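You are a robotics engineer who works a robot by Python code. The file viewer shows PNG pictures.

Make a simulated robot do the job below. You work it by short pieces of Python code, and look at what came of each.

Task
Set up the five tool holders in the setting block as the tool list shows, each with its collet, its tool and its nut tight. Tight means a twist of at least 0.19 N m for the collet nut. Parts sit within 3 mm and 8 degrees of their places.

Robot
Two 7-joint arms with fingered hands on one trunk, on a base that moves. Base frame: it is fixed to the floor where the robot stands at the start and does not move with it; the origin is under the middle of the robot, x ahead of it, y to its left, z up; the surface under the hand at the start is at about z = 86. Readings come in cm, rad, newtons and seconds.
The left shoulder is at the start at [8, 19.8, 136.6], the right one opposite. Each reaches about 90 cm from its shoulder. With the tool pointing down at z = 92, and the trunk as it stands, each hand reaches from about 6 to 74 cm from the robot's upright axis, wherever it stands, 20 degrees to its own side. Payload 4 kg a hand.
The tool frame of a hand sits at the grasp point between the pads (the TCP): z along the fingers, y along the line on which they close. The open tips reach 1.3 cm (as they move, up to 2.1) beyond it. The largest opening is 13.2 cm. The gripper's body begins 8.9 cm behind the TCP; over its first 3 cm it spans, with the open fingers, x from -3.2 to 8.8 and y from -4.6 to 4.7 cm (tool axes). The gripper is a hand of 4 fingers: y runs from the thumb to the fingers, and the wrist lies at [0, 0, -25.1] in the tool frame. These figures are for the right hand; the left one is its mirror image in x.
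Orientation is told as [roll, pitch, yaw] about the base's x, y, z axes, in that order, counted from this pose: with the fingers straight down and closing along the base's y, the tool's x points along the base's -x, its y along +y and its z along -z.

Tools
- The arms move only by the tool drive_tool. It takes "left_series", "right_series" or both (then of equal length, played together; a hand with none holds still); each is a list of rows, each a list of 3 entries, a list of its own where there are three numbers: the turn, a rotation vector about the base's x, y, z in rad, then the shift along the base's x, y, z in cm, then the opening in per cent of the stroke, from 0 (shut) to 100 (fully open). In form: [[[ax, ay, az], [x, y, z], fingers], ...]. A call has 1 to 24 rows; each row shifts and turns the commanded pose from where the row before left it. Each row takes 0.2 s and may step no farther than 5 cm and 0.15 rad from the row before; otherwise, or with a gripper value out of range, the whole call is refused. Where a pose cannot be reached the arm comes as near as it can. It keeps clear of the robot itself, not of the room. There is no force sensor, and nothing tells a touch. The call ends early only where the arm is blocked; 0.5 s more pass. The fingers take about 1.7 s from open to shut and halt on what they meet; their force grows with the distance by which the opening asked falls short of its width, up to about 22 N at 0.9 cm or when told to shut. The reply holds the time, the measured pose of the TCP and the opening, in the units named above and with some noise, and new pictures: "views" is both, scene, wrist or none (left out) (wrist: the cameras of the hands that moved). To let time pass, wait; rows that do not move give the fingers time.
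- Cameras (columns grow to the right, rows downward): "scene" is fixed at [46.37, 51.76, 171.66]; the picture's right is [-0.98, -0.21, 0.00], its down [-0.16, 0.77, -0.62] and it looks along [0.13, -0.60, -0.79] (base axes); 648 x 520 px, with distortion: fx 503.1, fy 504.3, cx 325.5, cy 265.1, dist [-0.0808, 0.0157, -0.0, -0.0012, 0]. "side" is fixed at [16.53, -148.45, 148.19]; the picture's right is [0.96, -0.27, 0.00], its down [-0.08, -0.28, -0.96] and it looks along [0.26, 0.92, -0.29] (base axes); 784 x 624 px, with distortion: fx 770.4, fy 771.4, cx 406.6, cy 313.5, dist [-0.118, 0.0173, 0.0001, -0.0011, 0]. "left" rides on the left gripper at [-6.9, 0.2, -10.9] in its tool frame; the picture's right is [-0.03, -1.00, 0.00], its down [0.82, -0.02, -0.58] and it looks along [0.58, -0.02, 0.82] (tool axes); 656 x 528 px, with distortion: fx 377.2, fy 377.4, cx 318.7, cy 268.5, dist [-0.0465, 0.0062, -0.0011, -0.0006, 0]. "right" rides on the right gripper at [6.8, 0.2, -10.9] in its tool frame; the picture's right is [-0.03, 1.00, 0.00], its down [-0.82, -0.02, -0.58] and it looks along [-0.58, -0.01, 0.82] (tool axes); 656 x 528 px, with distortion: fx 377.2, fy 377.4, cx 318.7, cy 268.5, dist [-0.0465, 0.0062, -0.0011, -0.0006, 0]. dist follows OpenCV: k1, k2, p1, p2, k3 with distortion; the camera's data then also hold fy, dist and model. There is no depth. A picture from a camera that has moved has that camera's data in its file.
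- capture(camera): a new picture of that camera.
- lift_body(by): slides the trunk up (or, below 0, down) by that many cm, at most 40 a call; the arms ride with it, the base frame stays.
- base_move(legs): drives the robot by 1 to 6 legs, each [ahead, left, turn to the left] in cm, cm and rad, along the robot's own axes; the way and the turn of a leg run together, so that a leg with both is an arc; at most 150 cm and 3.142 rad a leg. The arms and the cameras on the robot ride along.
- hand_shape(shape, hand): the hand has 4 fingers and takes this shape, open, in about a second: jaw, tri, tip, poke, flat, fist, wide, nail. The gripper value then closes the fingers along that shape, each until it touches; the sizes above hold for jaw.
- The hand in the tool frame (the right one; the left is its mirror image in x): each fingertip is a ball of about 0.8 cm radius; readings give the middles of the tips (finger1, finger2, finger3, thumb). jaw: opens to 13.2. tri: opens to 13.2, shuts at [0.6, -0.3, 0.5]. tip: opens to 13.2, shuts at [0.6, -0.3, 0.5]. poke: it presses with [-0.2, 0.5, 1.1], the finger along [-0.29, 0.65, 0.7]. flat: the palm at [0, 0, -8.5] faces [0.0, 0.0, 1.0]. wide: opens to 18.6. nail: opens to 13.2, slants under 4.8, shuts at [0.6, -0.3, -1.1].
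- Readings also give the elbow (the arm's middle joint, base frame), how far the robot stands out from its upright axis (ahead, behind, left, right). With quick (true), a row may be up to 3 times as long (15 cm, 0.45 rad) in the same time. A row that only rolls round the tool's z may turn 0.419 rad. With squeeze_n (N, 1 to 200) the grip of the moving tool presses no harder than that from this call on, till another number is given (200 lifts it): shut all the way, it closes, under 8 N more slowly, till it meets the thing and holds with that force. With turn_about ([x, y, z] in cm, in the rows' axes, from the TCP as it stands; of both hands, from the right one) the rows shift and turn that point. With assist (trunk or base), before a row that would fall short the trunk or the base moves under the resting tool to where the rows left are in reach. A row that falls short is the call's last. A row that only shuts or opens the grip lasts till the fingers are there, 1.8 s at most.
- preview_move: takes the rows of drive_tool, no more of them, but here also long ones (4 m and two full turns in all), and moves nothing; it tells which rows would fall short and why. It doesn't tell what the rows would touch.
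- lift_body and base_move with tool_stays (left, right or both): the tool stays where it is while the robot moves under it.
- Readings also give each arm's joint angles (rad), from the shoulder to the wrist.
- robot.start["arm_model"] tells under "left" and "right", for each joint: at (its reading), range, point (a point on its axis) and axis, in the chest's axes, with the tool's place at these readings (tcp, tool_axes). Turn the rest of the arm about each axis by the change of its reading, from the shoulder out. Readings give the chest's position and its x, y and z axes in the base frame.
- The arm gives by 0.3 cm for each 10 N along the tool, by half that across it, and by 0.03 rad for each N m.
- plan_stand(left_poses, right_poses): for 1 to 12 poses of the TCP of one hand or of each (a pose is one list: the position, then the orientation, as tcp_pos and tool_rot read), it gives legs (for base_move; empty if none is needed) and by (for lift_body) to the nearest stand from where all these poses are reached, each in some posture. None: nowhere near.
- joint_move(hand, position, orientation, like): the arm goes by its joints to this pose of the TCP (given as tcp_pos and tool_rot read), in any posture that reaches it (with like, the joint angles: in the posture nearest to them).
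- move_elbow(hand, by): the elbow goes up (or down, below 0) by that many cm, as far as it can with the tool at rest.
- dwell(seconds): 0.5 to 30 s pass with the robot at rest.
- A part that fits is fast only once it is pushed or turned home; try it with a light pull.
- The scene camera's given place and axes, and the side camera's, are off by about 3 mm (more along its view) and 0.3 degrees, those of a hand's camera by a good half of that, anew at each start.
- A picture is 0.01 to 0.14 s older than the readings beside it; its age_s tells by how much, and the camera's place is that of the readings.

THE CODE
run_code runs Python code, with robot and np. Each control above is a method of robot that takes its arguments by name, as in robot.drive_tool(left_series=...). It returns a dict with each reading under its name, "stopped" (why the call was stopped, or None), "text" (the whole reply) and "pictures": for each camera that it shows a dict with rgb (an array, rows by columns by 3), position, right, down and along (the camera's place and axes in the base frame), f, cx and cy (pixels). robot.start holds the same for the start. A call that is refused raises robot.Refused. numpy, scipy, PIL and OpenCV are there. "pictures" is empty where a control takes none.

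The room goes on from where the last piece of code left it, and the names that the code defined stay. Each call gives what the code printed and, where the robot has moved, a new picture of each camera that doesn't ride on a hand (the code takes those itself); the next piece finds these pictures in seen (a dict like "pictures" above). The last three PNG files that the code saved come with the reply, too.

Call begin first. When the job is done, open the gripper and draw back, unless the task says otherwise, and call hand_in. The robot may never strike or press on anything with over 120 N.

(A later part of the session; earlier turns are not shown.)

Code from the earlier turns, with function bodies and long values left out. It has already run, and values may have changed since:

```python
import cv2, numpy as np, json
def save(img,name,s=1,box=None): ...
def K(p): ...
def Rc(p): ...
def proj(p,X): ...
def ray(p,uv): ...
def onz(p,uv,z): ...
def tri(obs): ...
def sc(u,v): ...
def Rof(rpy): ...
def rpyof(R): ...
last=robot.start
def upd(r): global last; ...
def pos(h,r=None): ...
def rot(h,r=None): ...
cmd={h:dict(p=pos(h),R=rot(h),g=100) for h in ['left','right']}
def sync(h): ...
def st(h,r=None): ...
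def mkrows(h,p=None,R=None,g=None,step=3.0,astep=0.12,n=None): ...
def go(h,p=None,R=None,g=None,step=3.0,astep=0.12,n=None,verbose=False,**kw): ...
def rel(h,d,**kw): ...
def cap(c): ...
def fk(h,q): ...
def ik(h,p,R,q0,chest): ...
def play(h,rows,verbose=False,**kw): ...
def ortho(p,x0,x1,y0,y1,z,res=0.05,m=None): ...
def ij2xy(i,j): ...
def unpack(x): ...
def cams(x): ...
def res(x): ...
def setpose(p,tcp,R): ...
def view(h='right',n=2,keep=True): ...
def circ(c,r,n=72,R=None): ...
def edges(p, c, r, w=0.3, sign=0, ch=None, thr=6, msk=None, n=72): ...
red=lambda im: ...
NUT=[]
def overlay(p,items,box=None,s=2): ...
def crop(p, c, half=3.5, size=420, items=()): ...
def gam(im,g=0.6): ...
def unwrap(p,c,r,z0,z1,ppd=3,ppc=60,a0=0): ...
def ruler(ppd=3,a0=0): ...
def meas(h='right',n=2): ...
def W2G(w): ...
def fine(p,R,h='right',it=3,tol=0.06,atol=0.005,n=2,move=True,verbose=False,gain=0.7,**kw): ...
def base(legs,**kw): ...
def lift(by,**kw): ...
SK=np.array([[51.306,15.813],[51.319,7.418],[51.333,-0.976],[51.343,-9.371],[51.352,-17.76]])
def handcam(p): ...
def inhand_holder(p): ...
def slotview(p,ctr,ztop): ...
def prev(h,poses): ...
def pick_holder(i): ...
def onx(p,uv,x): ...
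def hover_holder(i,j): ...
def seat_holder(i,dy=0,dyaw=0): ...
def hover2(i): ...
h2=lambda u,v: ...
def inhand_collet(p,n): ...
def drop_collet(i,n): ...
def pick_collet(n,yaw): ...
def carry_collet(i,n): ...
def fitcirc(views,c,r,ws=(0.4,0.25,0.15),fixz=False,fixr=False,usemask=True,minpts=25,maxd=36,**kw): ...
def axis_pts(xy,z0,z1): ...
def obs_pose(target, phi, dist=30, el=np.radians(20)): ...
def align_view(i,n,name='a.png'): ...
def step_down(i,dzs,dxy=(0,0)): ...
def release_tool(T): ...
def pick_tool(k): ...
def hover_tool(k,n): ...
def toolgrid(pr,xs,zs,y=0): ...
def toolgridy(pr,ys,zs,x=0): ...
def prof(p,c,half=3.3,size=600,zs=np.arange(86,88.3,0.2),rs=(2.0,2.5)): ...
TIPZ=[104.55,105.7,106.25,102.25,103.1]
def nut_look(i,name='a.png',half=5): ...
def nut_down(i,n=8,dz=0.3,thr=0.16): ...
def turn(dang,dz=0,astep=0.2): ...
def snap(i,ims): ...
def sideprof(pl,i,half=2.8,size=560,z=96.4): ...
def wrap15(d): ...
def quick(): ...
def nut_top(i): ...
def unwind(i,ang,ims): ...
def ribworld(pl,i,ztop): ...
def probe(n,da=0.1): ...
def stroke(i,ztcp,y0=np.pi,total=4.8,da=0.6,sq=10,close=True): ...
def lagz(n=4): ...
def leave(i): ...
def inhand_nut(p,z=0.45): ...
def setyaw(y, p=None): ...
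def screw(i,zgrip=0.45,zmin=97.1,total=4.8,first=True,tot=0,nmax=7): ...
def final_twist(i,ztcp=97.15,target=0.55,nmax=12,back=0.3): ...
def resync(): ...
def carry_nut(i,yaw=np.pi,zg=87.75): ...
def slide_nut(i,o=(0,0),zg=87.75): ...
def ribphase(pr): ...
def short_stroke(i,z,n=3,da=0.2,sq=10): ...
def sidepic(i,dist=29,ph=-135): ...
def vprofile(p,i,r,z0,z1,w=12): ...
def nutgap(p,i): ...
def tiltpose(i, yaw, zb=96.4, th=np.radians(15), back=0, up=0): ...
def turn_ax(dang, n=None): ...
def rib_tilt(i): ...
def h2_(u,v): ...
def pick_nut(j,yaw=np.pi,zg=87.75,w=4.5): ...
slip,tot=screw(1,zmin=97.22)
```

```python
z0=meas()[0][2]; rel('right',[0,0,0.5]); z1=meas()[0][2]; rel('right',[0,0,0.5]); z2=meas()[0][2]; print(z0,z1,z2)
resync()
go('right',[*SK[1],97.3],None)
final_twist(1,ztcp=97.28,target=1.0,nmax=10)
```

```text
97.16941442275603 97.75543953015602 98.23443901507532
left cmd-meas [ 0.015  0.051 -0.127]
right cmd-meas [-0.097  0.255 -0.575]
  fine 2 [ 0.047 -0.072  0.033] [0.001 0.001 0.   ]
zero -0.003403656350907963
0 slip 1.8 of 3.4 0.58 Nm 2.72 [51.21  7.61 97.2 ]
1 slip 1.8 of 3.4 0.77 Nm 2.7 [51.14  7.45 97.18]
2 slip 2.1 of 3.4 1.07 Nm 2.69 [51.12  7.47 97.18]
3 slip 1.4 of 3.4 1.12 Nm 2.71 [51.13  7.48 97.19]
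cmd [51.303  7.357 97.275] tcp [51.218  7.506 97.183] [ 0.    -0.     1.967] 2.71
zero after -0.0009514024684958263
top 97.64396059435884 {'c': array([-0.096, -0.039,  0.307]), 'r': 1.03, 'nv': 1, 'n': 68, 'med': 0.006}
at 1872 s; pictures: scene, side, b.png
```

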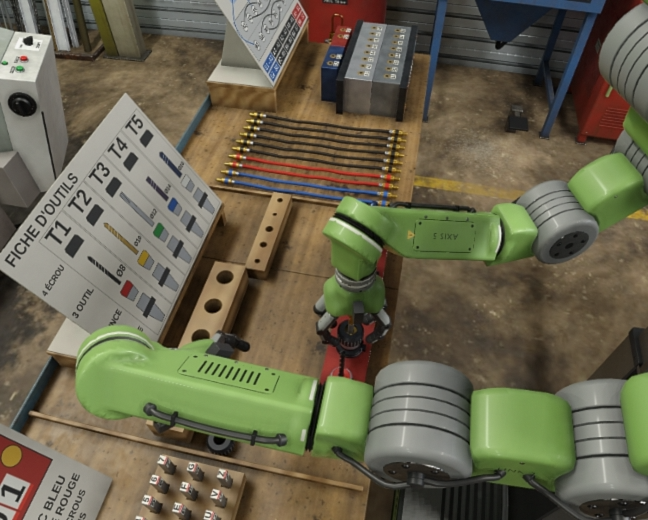

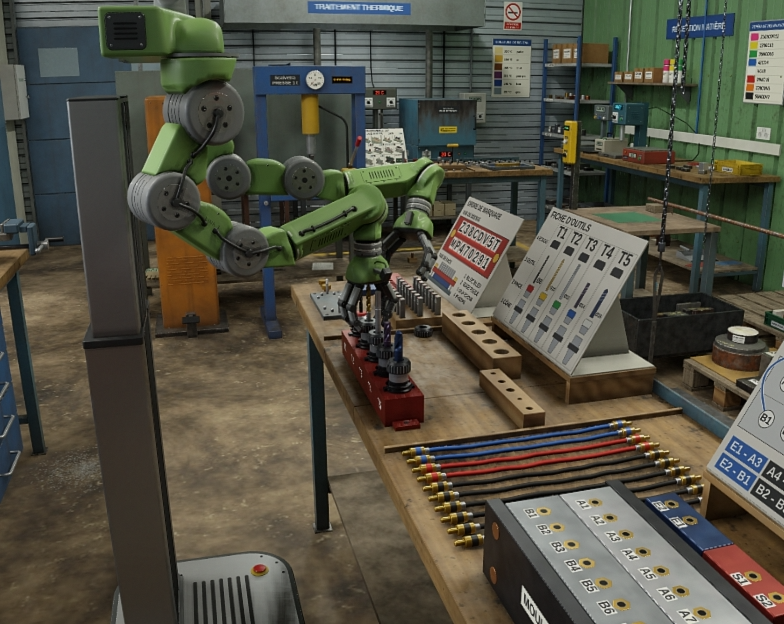

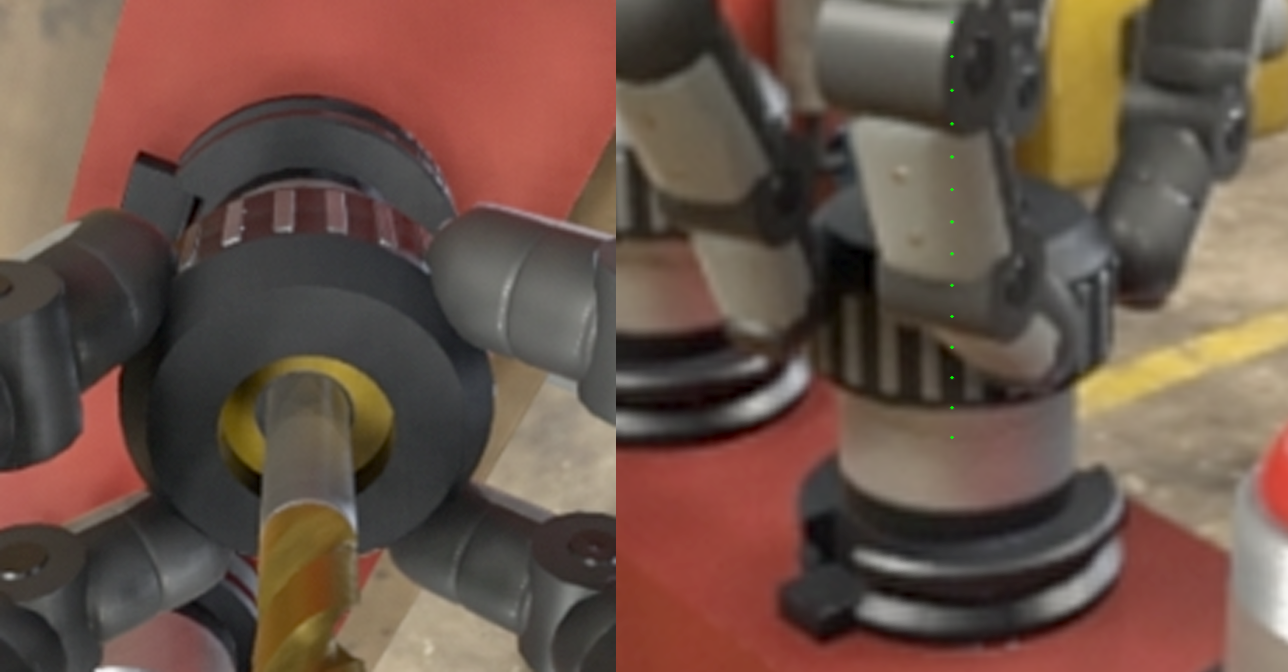

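```python
resync()
leave(1)
go('right',[63,0,107],None)
p=sidepic(1); print(nutgap(p,1))
save(gam(crop(p,[*SK[1],96],9,800,[]),0.8),'a.png')
```

```text
left cmd-meas [ 0.03 -0.11  0.04]
right cmd-meas [ 0.044 -0.052 -0.062]
(np.float64(95.51), np.float64(93.71), np.float64(1.8))
at 1881 s; pictures: scene, side, a.png
```

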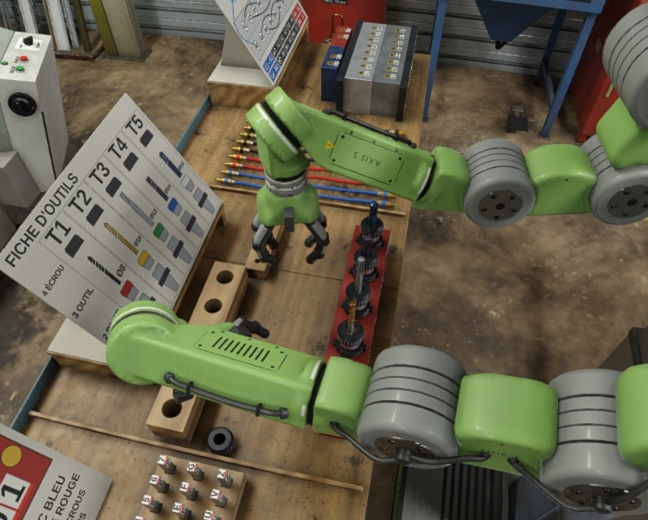

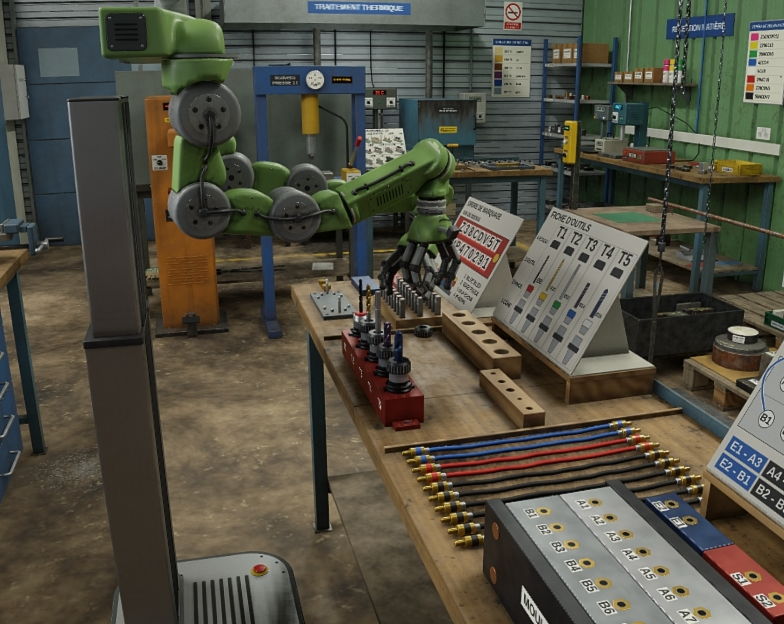

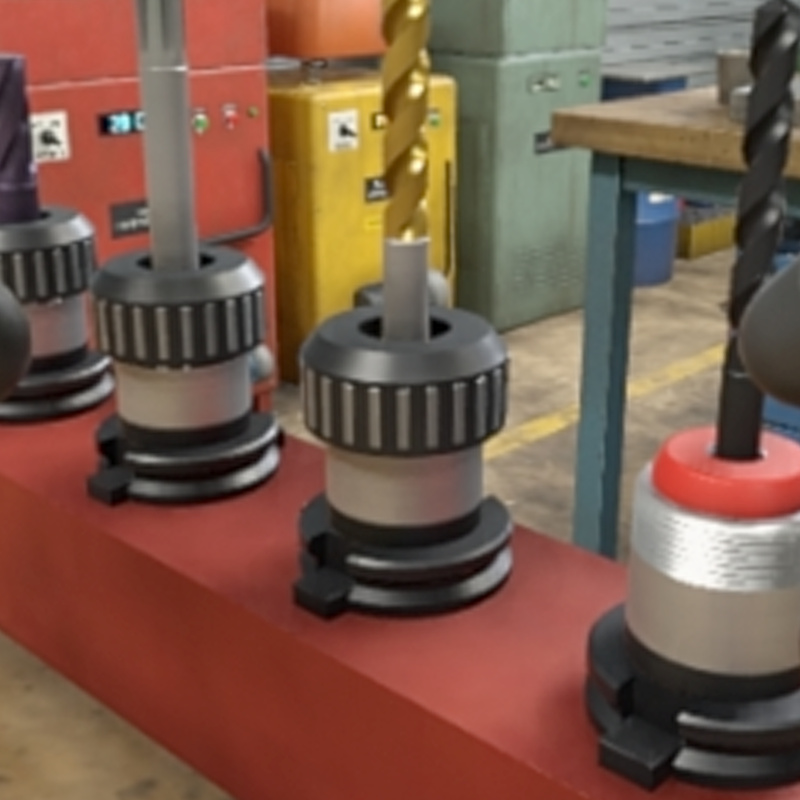

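```python
go('left',[62,33,106],[0,0.35,0.9])
go('left',[55,52,107],[0,0.3,1.0])
go('right',[63,0,107],[0,0,np.pi])
base([[1.0,9.0,0]])
go('right',[66,24,100],[0,0,np.pi],g=W2G(2.2))
c=NUT[0]
fine([c[0]-1.8,c[1]-1.9,93],[0,0,np.pi],it=1,step=2)
p=view(); f=fitcirc([p],[c[0],c[1],88.18],1.025,ws=(0.3,0.15),sign=0,fixz=True,usemask=False,thr=2.5); print(f,c,p['tips'],p['g'])
print(last['right_joint angles'],last['chest position'])
save(cv2.resize(p['rgb'],None,fx=2,fy=2,interpolation=cv2.INTER_CUBIC),'a.png')
```

```text
base [11.6, 22.02, -0.003] [11.79, 22.33, 142.54] [63.95, 9.16, 106.99]
  fine 1 [-0.071 -0.007  0.037] [ 0.002 -0.    -0.   ]
{'c': array([69.859, 27.171, 88.18 ]), 'r': 0.948, 'nv': 1, 'n': 69, 'med': 0.022} [69.73 27.33 88.16] [[ 1.77  1.88  0.52]
 [-1.8   1.87  0.57]
 [-1.75 -1.92  0.48]
 [ 1.77 -1.92  0.5 ]] 2.21
[-0.445, 0.377, 0.71, 0.469, 2.536, 1.888, -1.73] [11.97, 22.48, 142.5]
at 1897 s; pictures: scene, side, a.png
```

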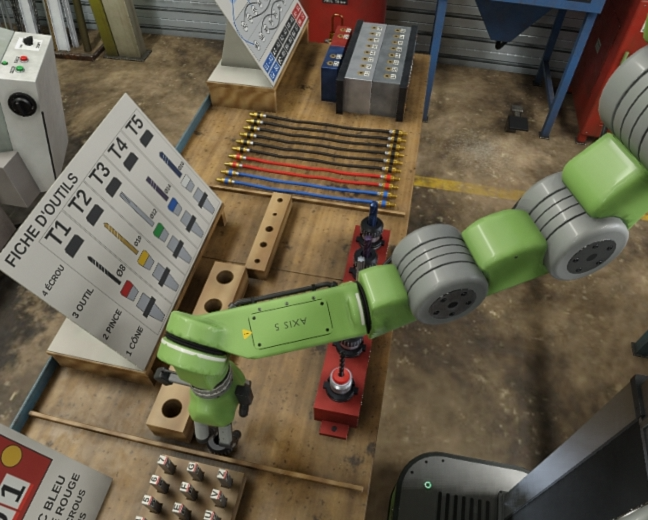

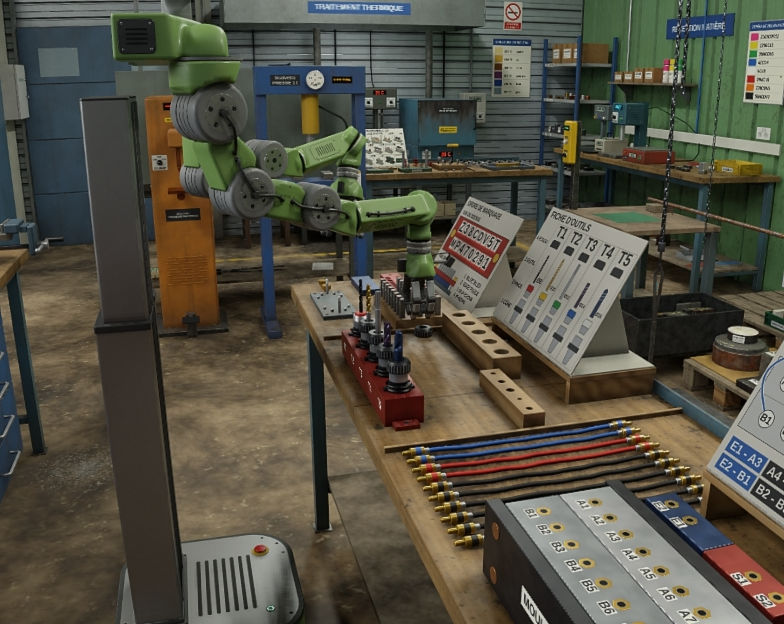

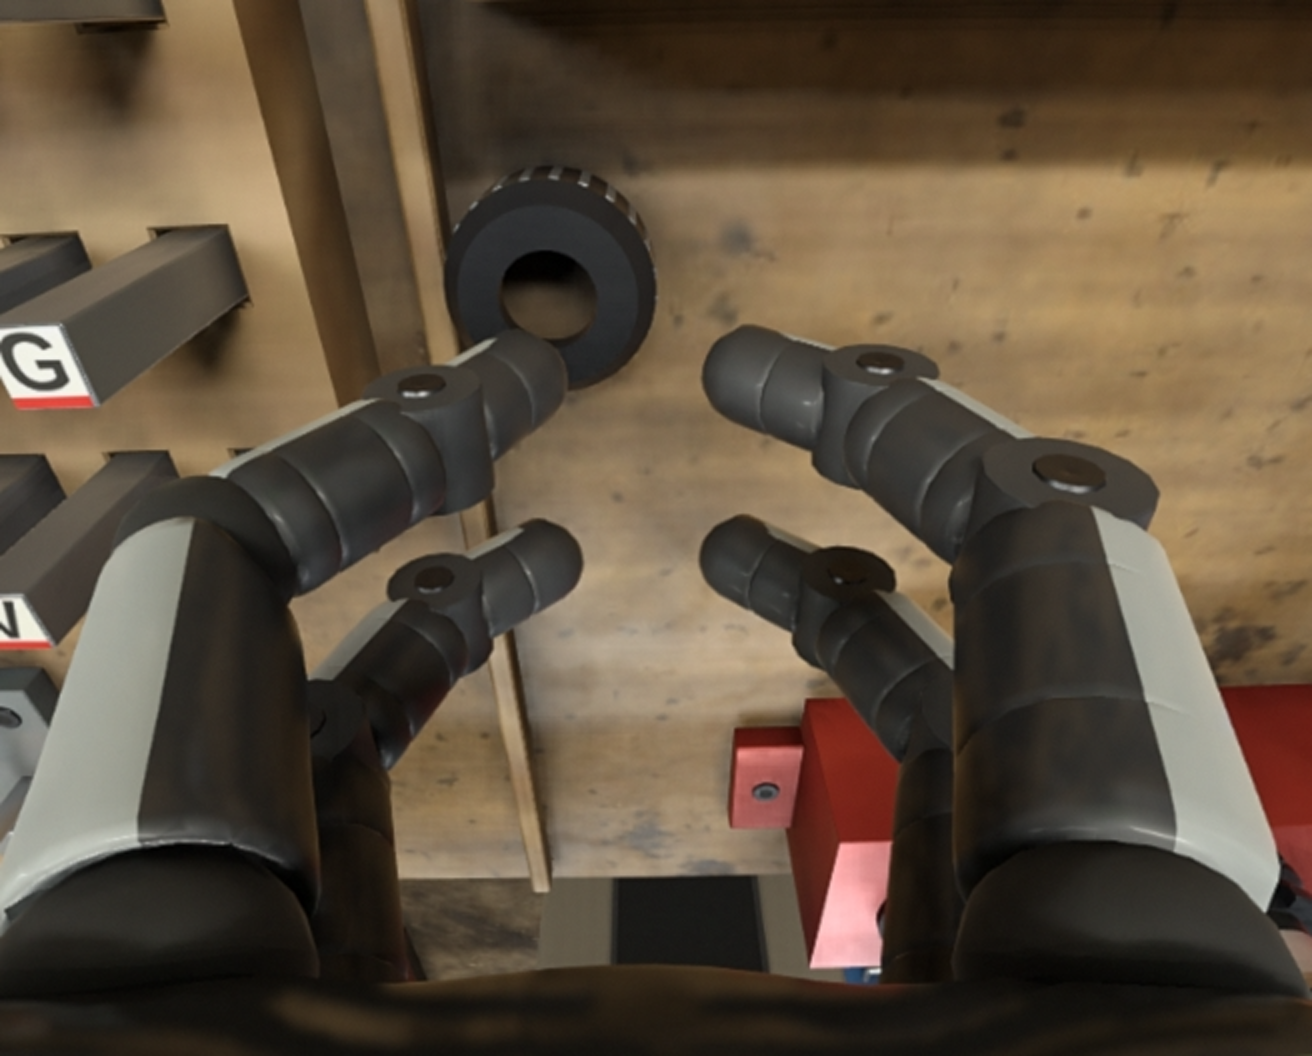

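```python
c=np.array([69.75,27.28,88.18])
a=overlay(p,[(circ(c,1.025),(0,255,0))],(190,60,370,240),4)
tx=[c[0]-1.77,c[1]-2.0]
go('right',[*tx,89.8],[0,0,np.pi],step=1.2)
fine([*tx,89.8],[0,0,np.pi],it=2,move=False)
p1=view(keep=False)
f=fitcirc([p1],c,2.22-0.35,ws=(0.2,0.1),sign=0,fixz=True,usemask=False,thr=2.5); print(f)
b=overlay(p1,[(circ(c,1.025),(0,255,0))],(190,90,370,270),4)
save(gam(np.hstack([a,b]),0.7),'a.png')
```

```text
fine 2 [-0.005  0.026 -0.063] [ 0.003 -0.001 -0.   ]
{'c': array([69.73 , 27.299, 88.18 ]), 'r': 1.892, 'nv': 1, 'n': 51, 'med': 0.004}
at 1903 s; pictures: scene, side, a.png
```

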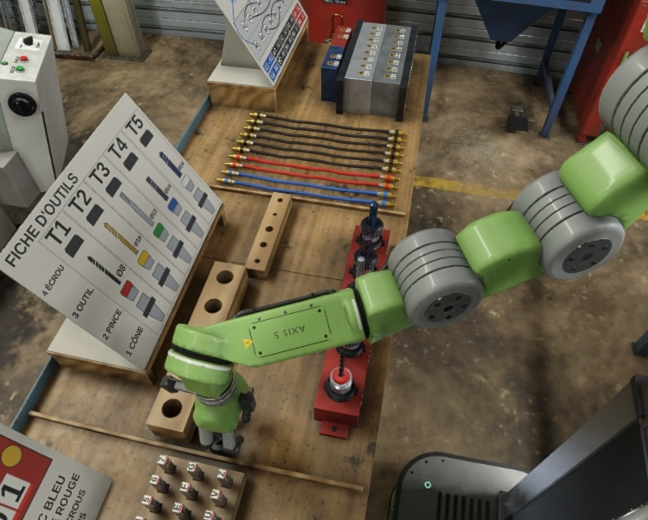

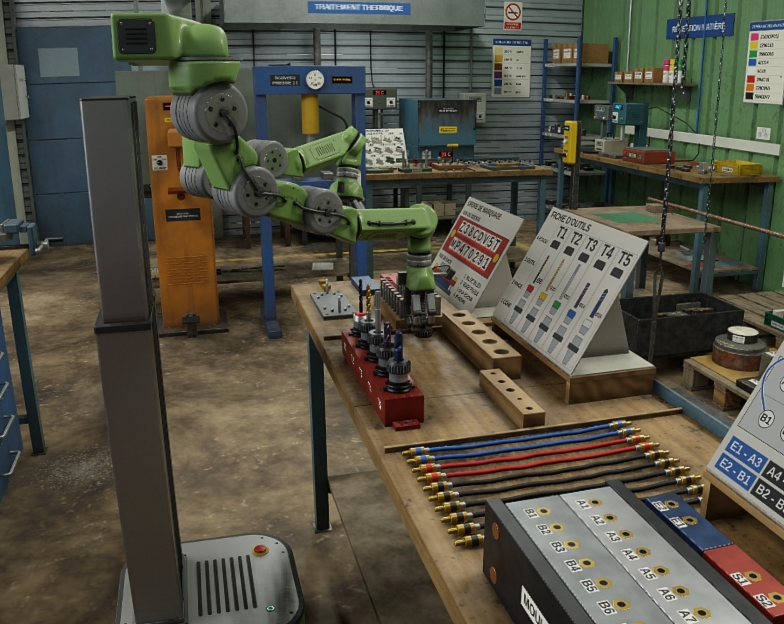

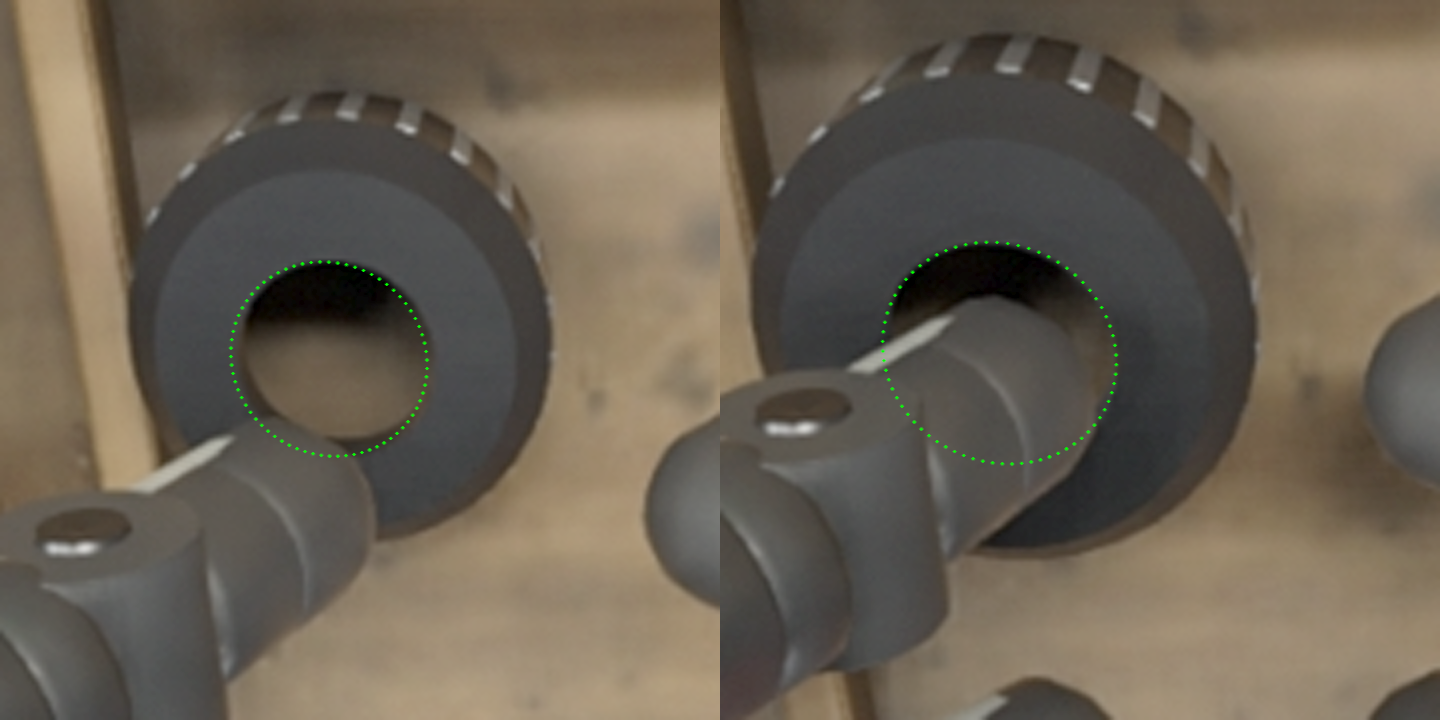

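```python
pm,_=meas(n=2); off=pm[2]-cmd['right']['p'][2]; ims=[]
for k in range(4):
    rel('right',[0,-0.03,-0.27])
    pr=view(keep=False,n=2); lag=pr['tcp'][2]-cmd['right']['p'][2]-off
    print(cmd['right']['p'],pr['tcp'],round(lag,2),pr['tips'][3])
    ims.append(gam(overlay(pr,[],(190,90,370,270),2),0.7))
    if lag>0.16: break
save(np.hstack(ims),'a.png')
```

```text
[67.8   25.267 89.654] [67.997 25.182 89.671] 0.08 [ 1.77 -1.92  0.5 ]
[67.8   25.237 89.384] [67.892 25.191 89.33 ] 0.01 [ 1.77 -1.92  0.5 ]
[67.8   25.207 89.114] [67.957 25.158 89.018] -0.04 [ 1.77 -1.92  0.5 ]
[67.8   25.177 88.844] [68.118 25.134 88.734] -0.05 [ 1.77 -1.92  0.5 ]
at 1910 s; pictures: scene, side, a.png
```

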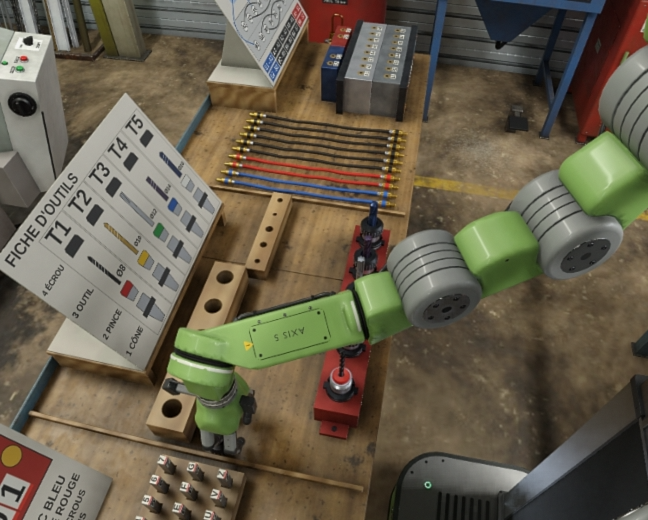

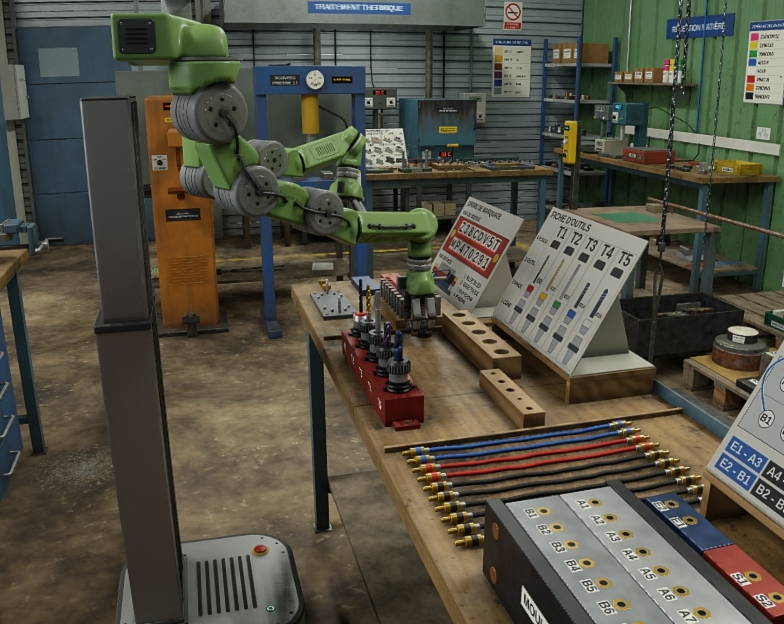

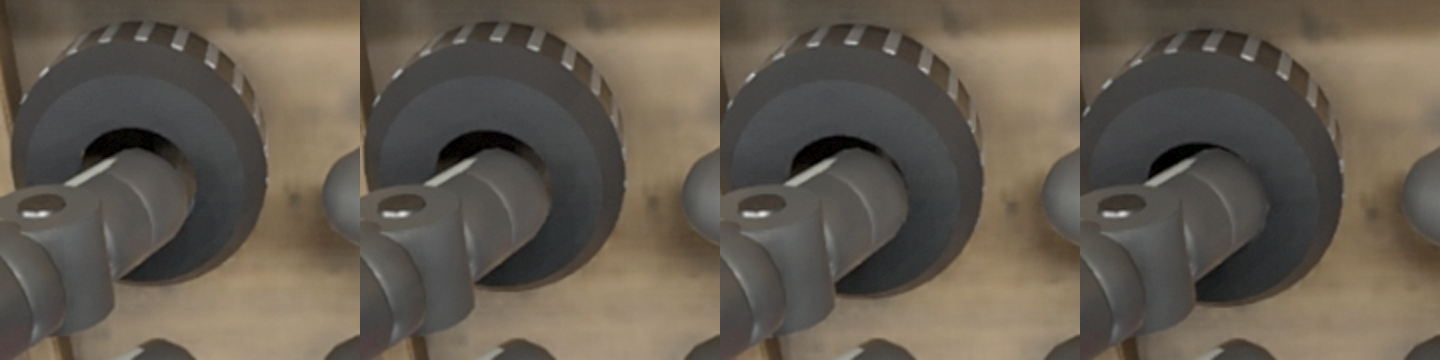

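```python
rel('right',[0,-0.4,-0.12],step=0.2)
ims=[]
for d in ([-0.6,-1.2,0],[-1.8,-2.0,0],[-1.8,-1.6,0]):
    rel('right',d,step=0.35)
    pr=view(keep=False,n=1); print(cmd['right']['p'],pr['tcp'])
    ims.append(gam(overlay(pr,[],(150,60,410,320),1.6),0.7))
save(np.hstack(ims),'a.png')
```

```text
[67.2   23.577 88.724] [67.431 23.613 88.701]
[65.4   21.577 88.724] [65.657 21.572 88.732]
[63.6   19.977 88.724] [63.792 19.934 88.708]
at 1918 s; pictures: scene, side, a.png
```

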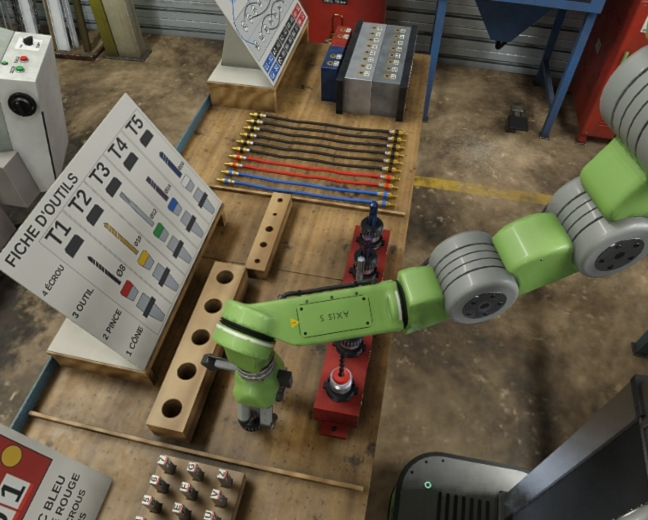

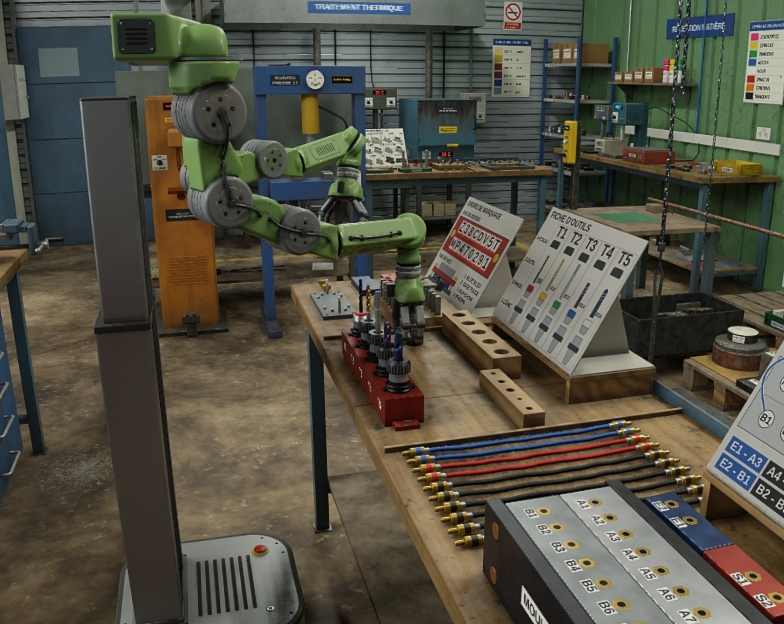

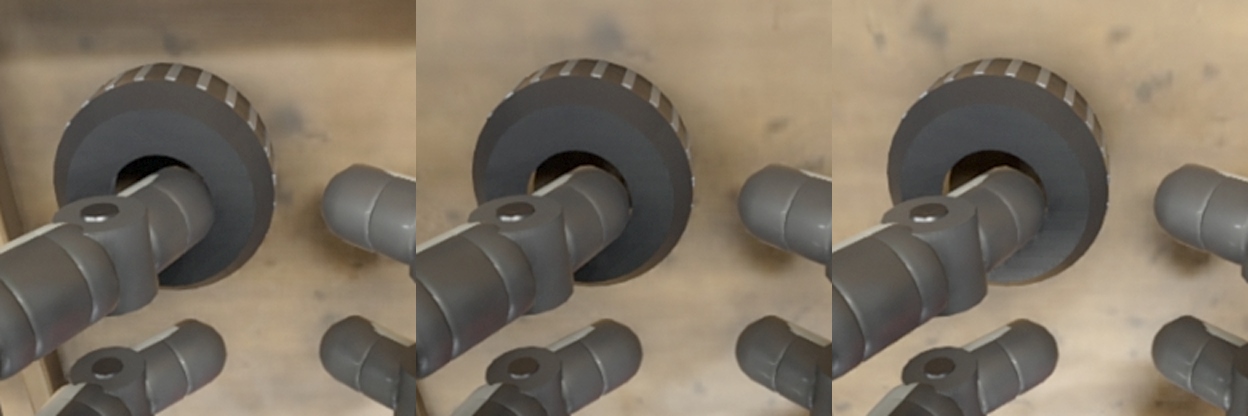

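```python
rel('right',[0.12,0.15,0.1]); rel('right',[0,0.1,1.5],step=0.4); rel('right',[0,0,2.5])
c=np.array([63.8+1.77+0.15,19.94+1.92+0.2,88.18])
go('right',[c[0],c[1],92.5],[0,0,np.pi],g=W2G(4.5))
p=view(); f=fitcirc([p],c,1.89,ws=(0.3,0.15,0.1),sign=0,fixz=True,usemask=False,thr=2.5); print(f)
f2=fitcirc([p],f['c'],1.025,ws=(0.15,0.1),sign=0,fixz=True,usemask=False,thr=2.5); print(f2)
save(gam(overlay(p,[(circ(f2['c'],1.025),(0,255,0))],(210,60,430,280),3),0.7),'a.png')
```

```text
{'c': array([66.064, 22.042, 88.18 ]), 'r': 2.216, 'nv': 1, 'n': 67, 'med': 0.004}
{'c': array([65.985, 22.049, 88.18 ]), 'r': 0.929, 'nv': 1, 'n': 67, 'med': 0.022}
at 1922 s; pictures: scene, side, a.png
```

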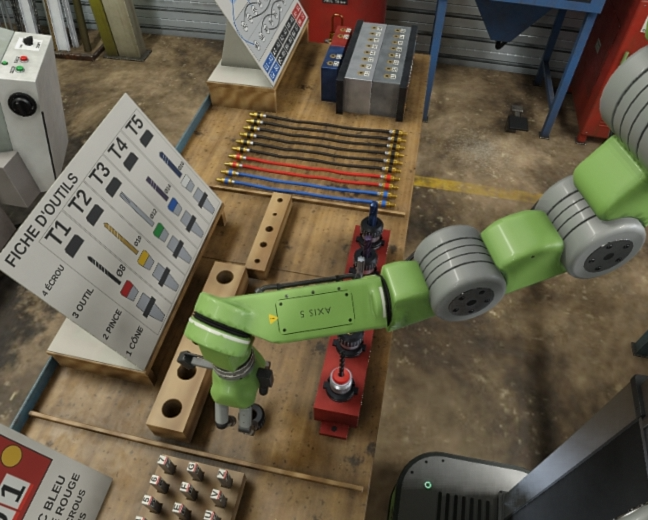

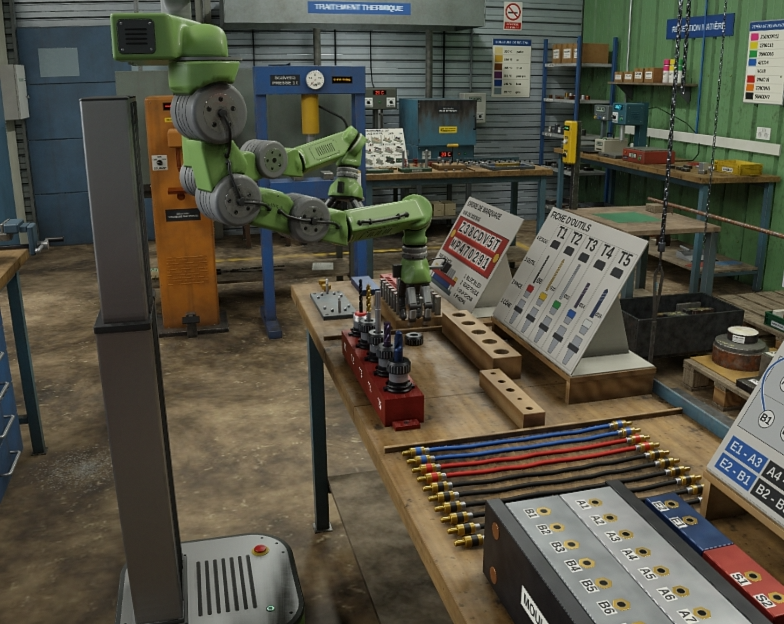

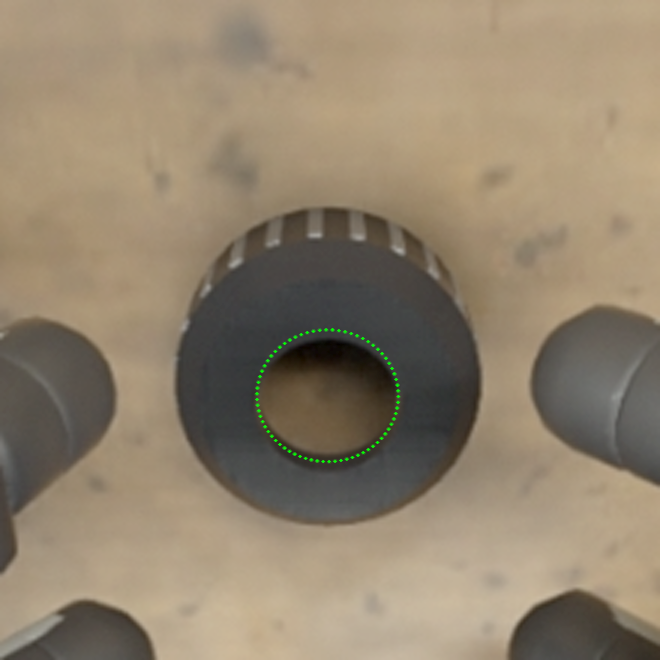

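```python
NUT[0]=np.array([65.85,22.05,88.16])
pick_nut(0)
go('right',[65,22,100],step=1.5)
print(last['chest position'],last['trunk travel left (down, up)'])
base([[-1.3,-0.5,0]])
up=last['trunk travel left (down, up)'][1]
if up>1.2: lift(up-0.6)
zh=TIPZ[0]+2.45
prev('right',[([62,SK[0][1],zh],[0,0,np.pi]),([57,SK[0][1],zh],[0,0,np.pi]),([*SK[0],zh],[0,0,np.pi]),([*SK[0],98],[0,0,np.pi])])
```

```text
fine 1 [-0.022  0.085 -0.013] [ 0.003 -0.    -0.001]
{'c': array([65.93 , 21.993, 88.18 ]), 'r': 0.918, 'nv': 1, 'n': 68, 'med': 0.029} [65.85 22.05 88.16]
  fine 1 [ 0.04   0.031 -0.031] [ 0.002 -0.001 -0.   ]
held {'c': array([ 0.075, -0.076,  0.45 ]), 'r': 1.044, 'nv': 1, 'n': 69, 'med': 0.005} {'c': array([-0.137, -0.003,  0.45 ]), 'r': 0.877, 'nv': 1, 'n': 67, 'med': 0.035} 2.84 [[ 1.85  2.03  0.47]
 [-1.75  2.05  0.46]
 [-1.81 -2.04  0.47]
 [ 1.89 -2.01  0.43]]
[12.0, 22.44, 142.81] [-83.5, 0.5]
base [10.17, 21.8, -0.004] [10.72, 21.97, 142.72] [63.95, 21.5, 100.02]
every row is in reach
right fingertips at the last pose, as now bent (base frame): [[53.0, 13.7, 97.5], [49.4, 13.7, 97.5], [49.4, 17.9, 97.5], [53.1, 17.8, 97.5]]
at 1939 s; pictures: scene, side, c.png
```

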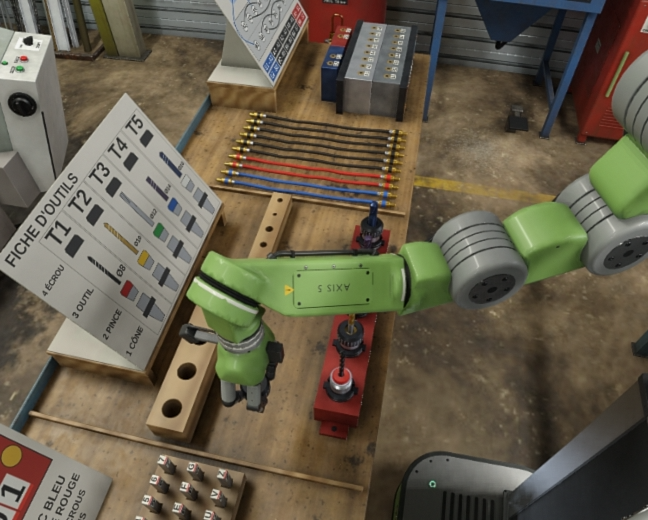

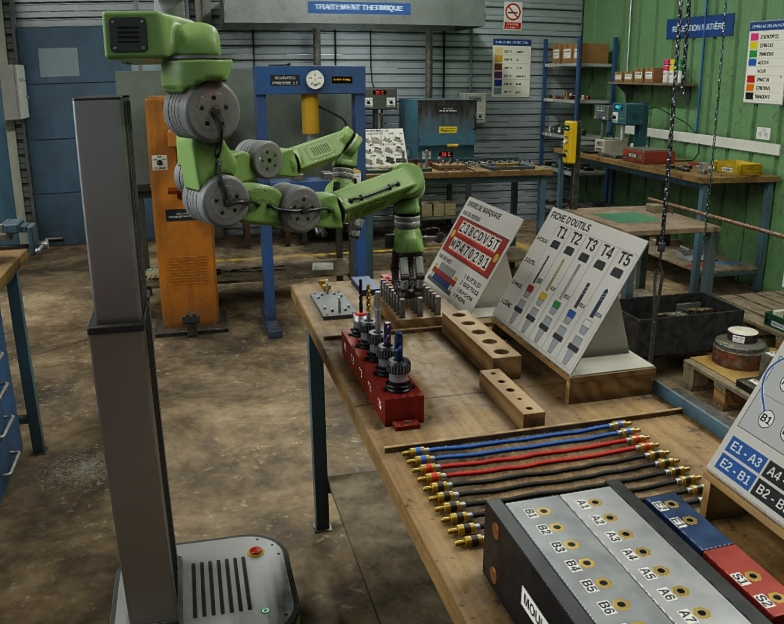

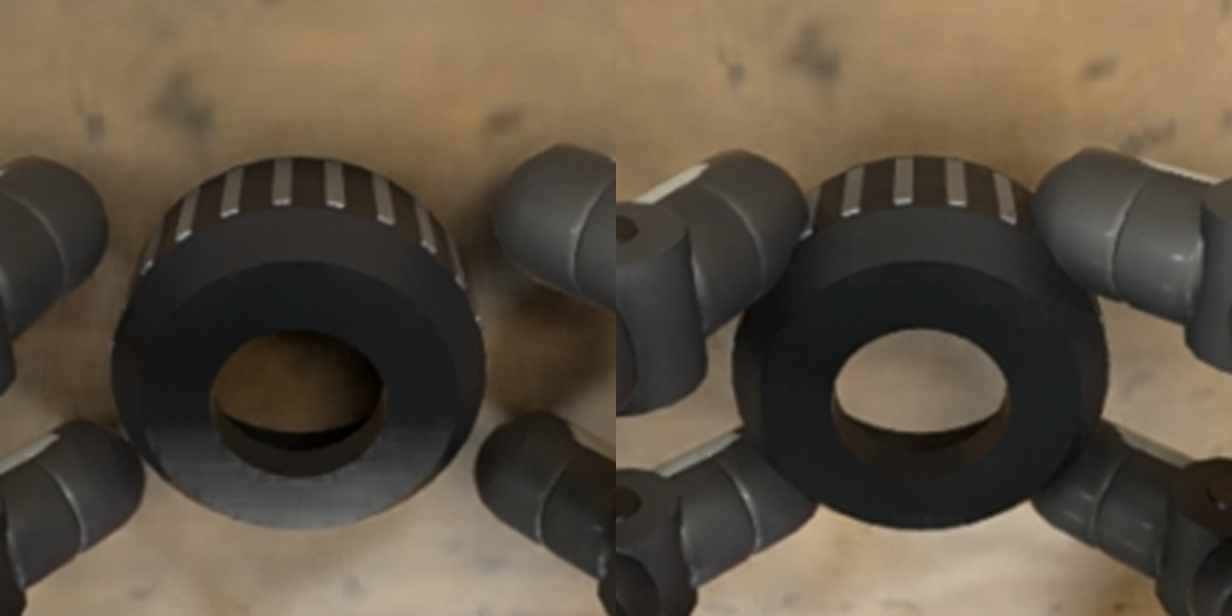

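```python
pr,pl=carry_nut(0)
print(last['right_joint angles'],last['chest position'])
```

```text
fine 0 [ 0.036 -0.04  -0.073] [0.002 0.    0.   ]
  fine 0 [ 0.003 -0.034  0.051] [ 0.001 -0.     0.   ]
  fine 0 [-0.01  -0.028 -0.114] [0.001 0.    0.001]
cmd [ 51.306  15.813 107.   ] tcp [ 51.305  15.84  107.107] [0.001 0.    3.141] 2.81
[-0.4, -0.625, 1.637, 1.002, 1.993, 2.698, -2.32] [10.65, 21.88, 141.97]
at 1953 s; pictures: scene, side, a.png
```

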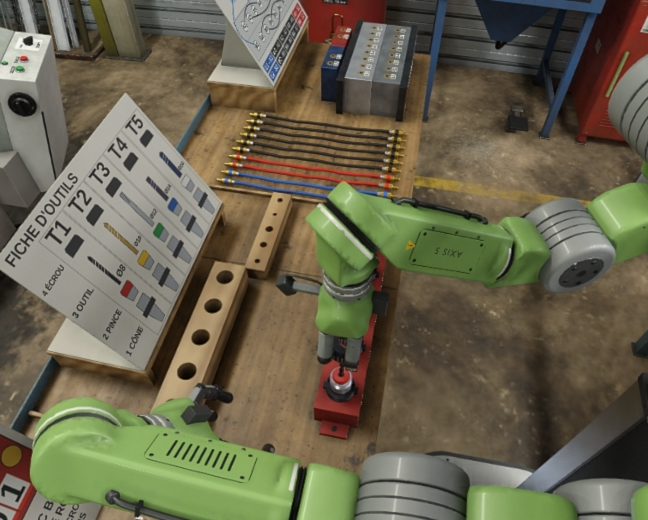

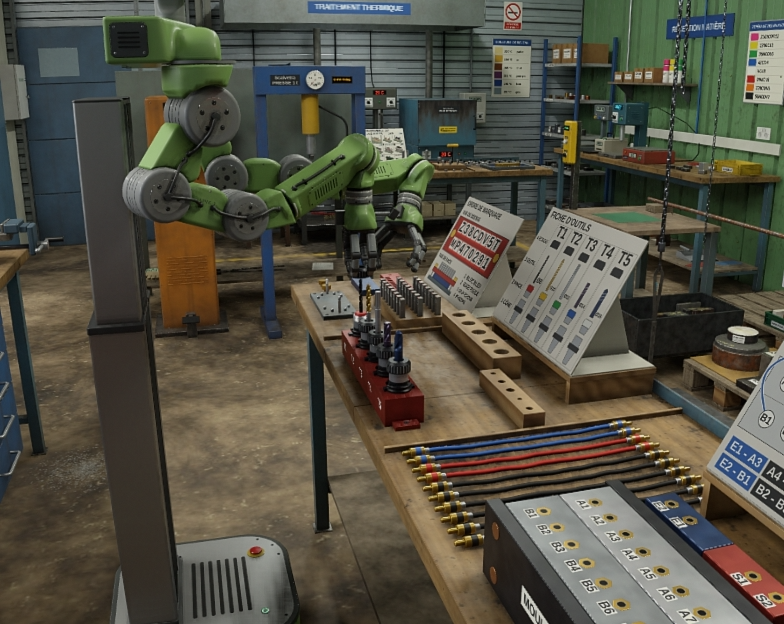

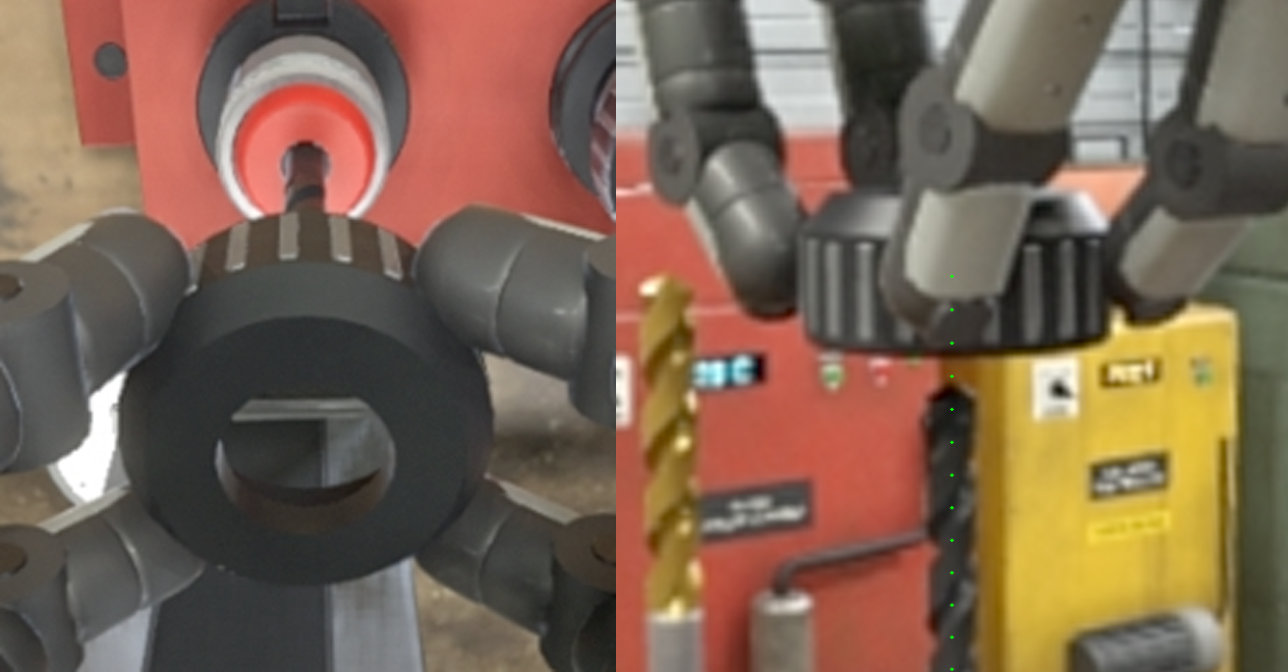

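```python
slide_nut(0)
print(last['right_joint angles'],last['chest position'])
```

```text
fine 0 [-0.004 -0.027 -0.077] [0.001 0.    0.001]
cmd [ 51.306  15.813 104.   ] tcp [ 51.244  15.86  104.188] [ 0.001 -0.     3.141] 2.81
  fine 1 [0.042 0.009 0.088] [0.001 0.    0.001]
  fine 1 [ 0.025 -0.017  0.071] [0.001 0.    0.001]
cmd [51.273 15.85  98.761] tcp [51.281 15.83  98.732] [0.    0.    3.141] 2.8
[51.273 15.85  98.461] [51.268 15.821 98.467] 0.03 2.8
[51.273 15.85  98.161] [51.258 15.846 98.154] 0.02 2.83
[51.273 15.85  97.861] [51.363 15.788 97.918] 0.09 2.83
[51.273 15.85  97.561] [51.319 15.836 97.715] 0.18 2.83
[-0.4, -0.522, 1.229, 1.176, 2.227, 2.403, -2.084] [10.69, 21.9, 141.97]
at 1973 s; pictures: scene, side, c.png, a.png
```

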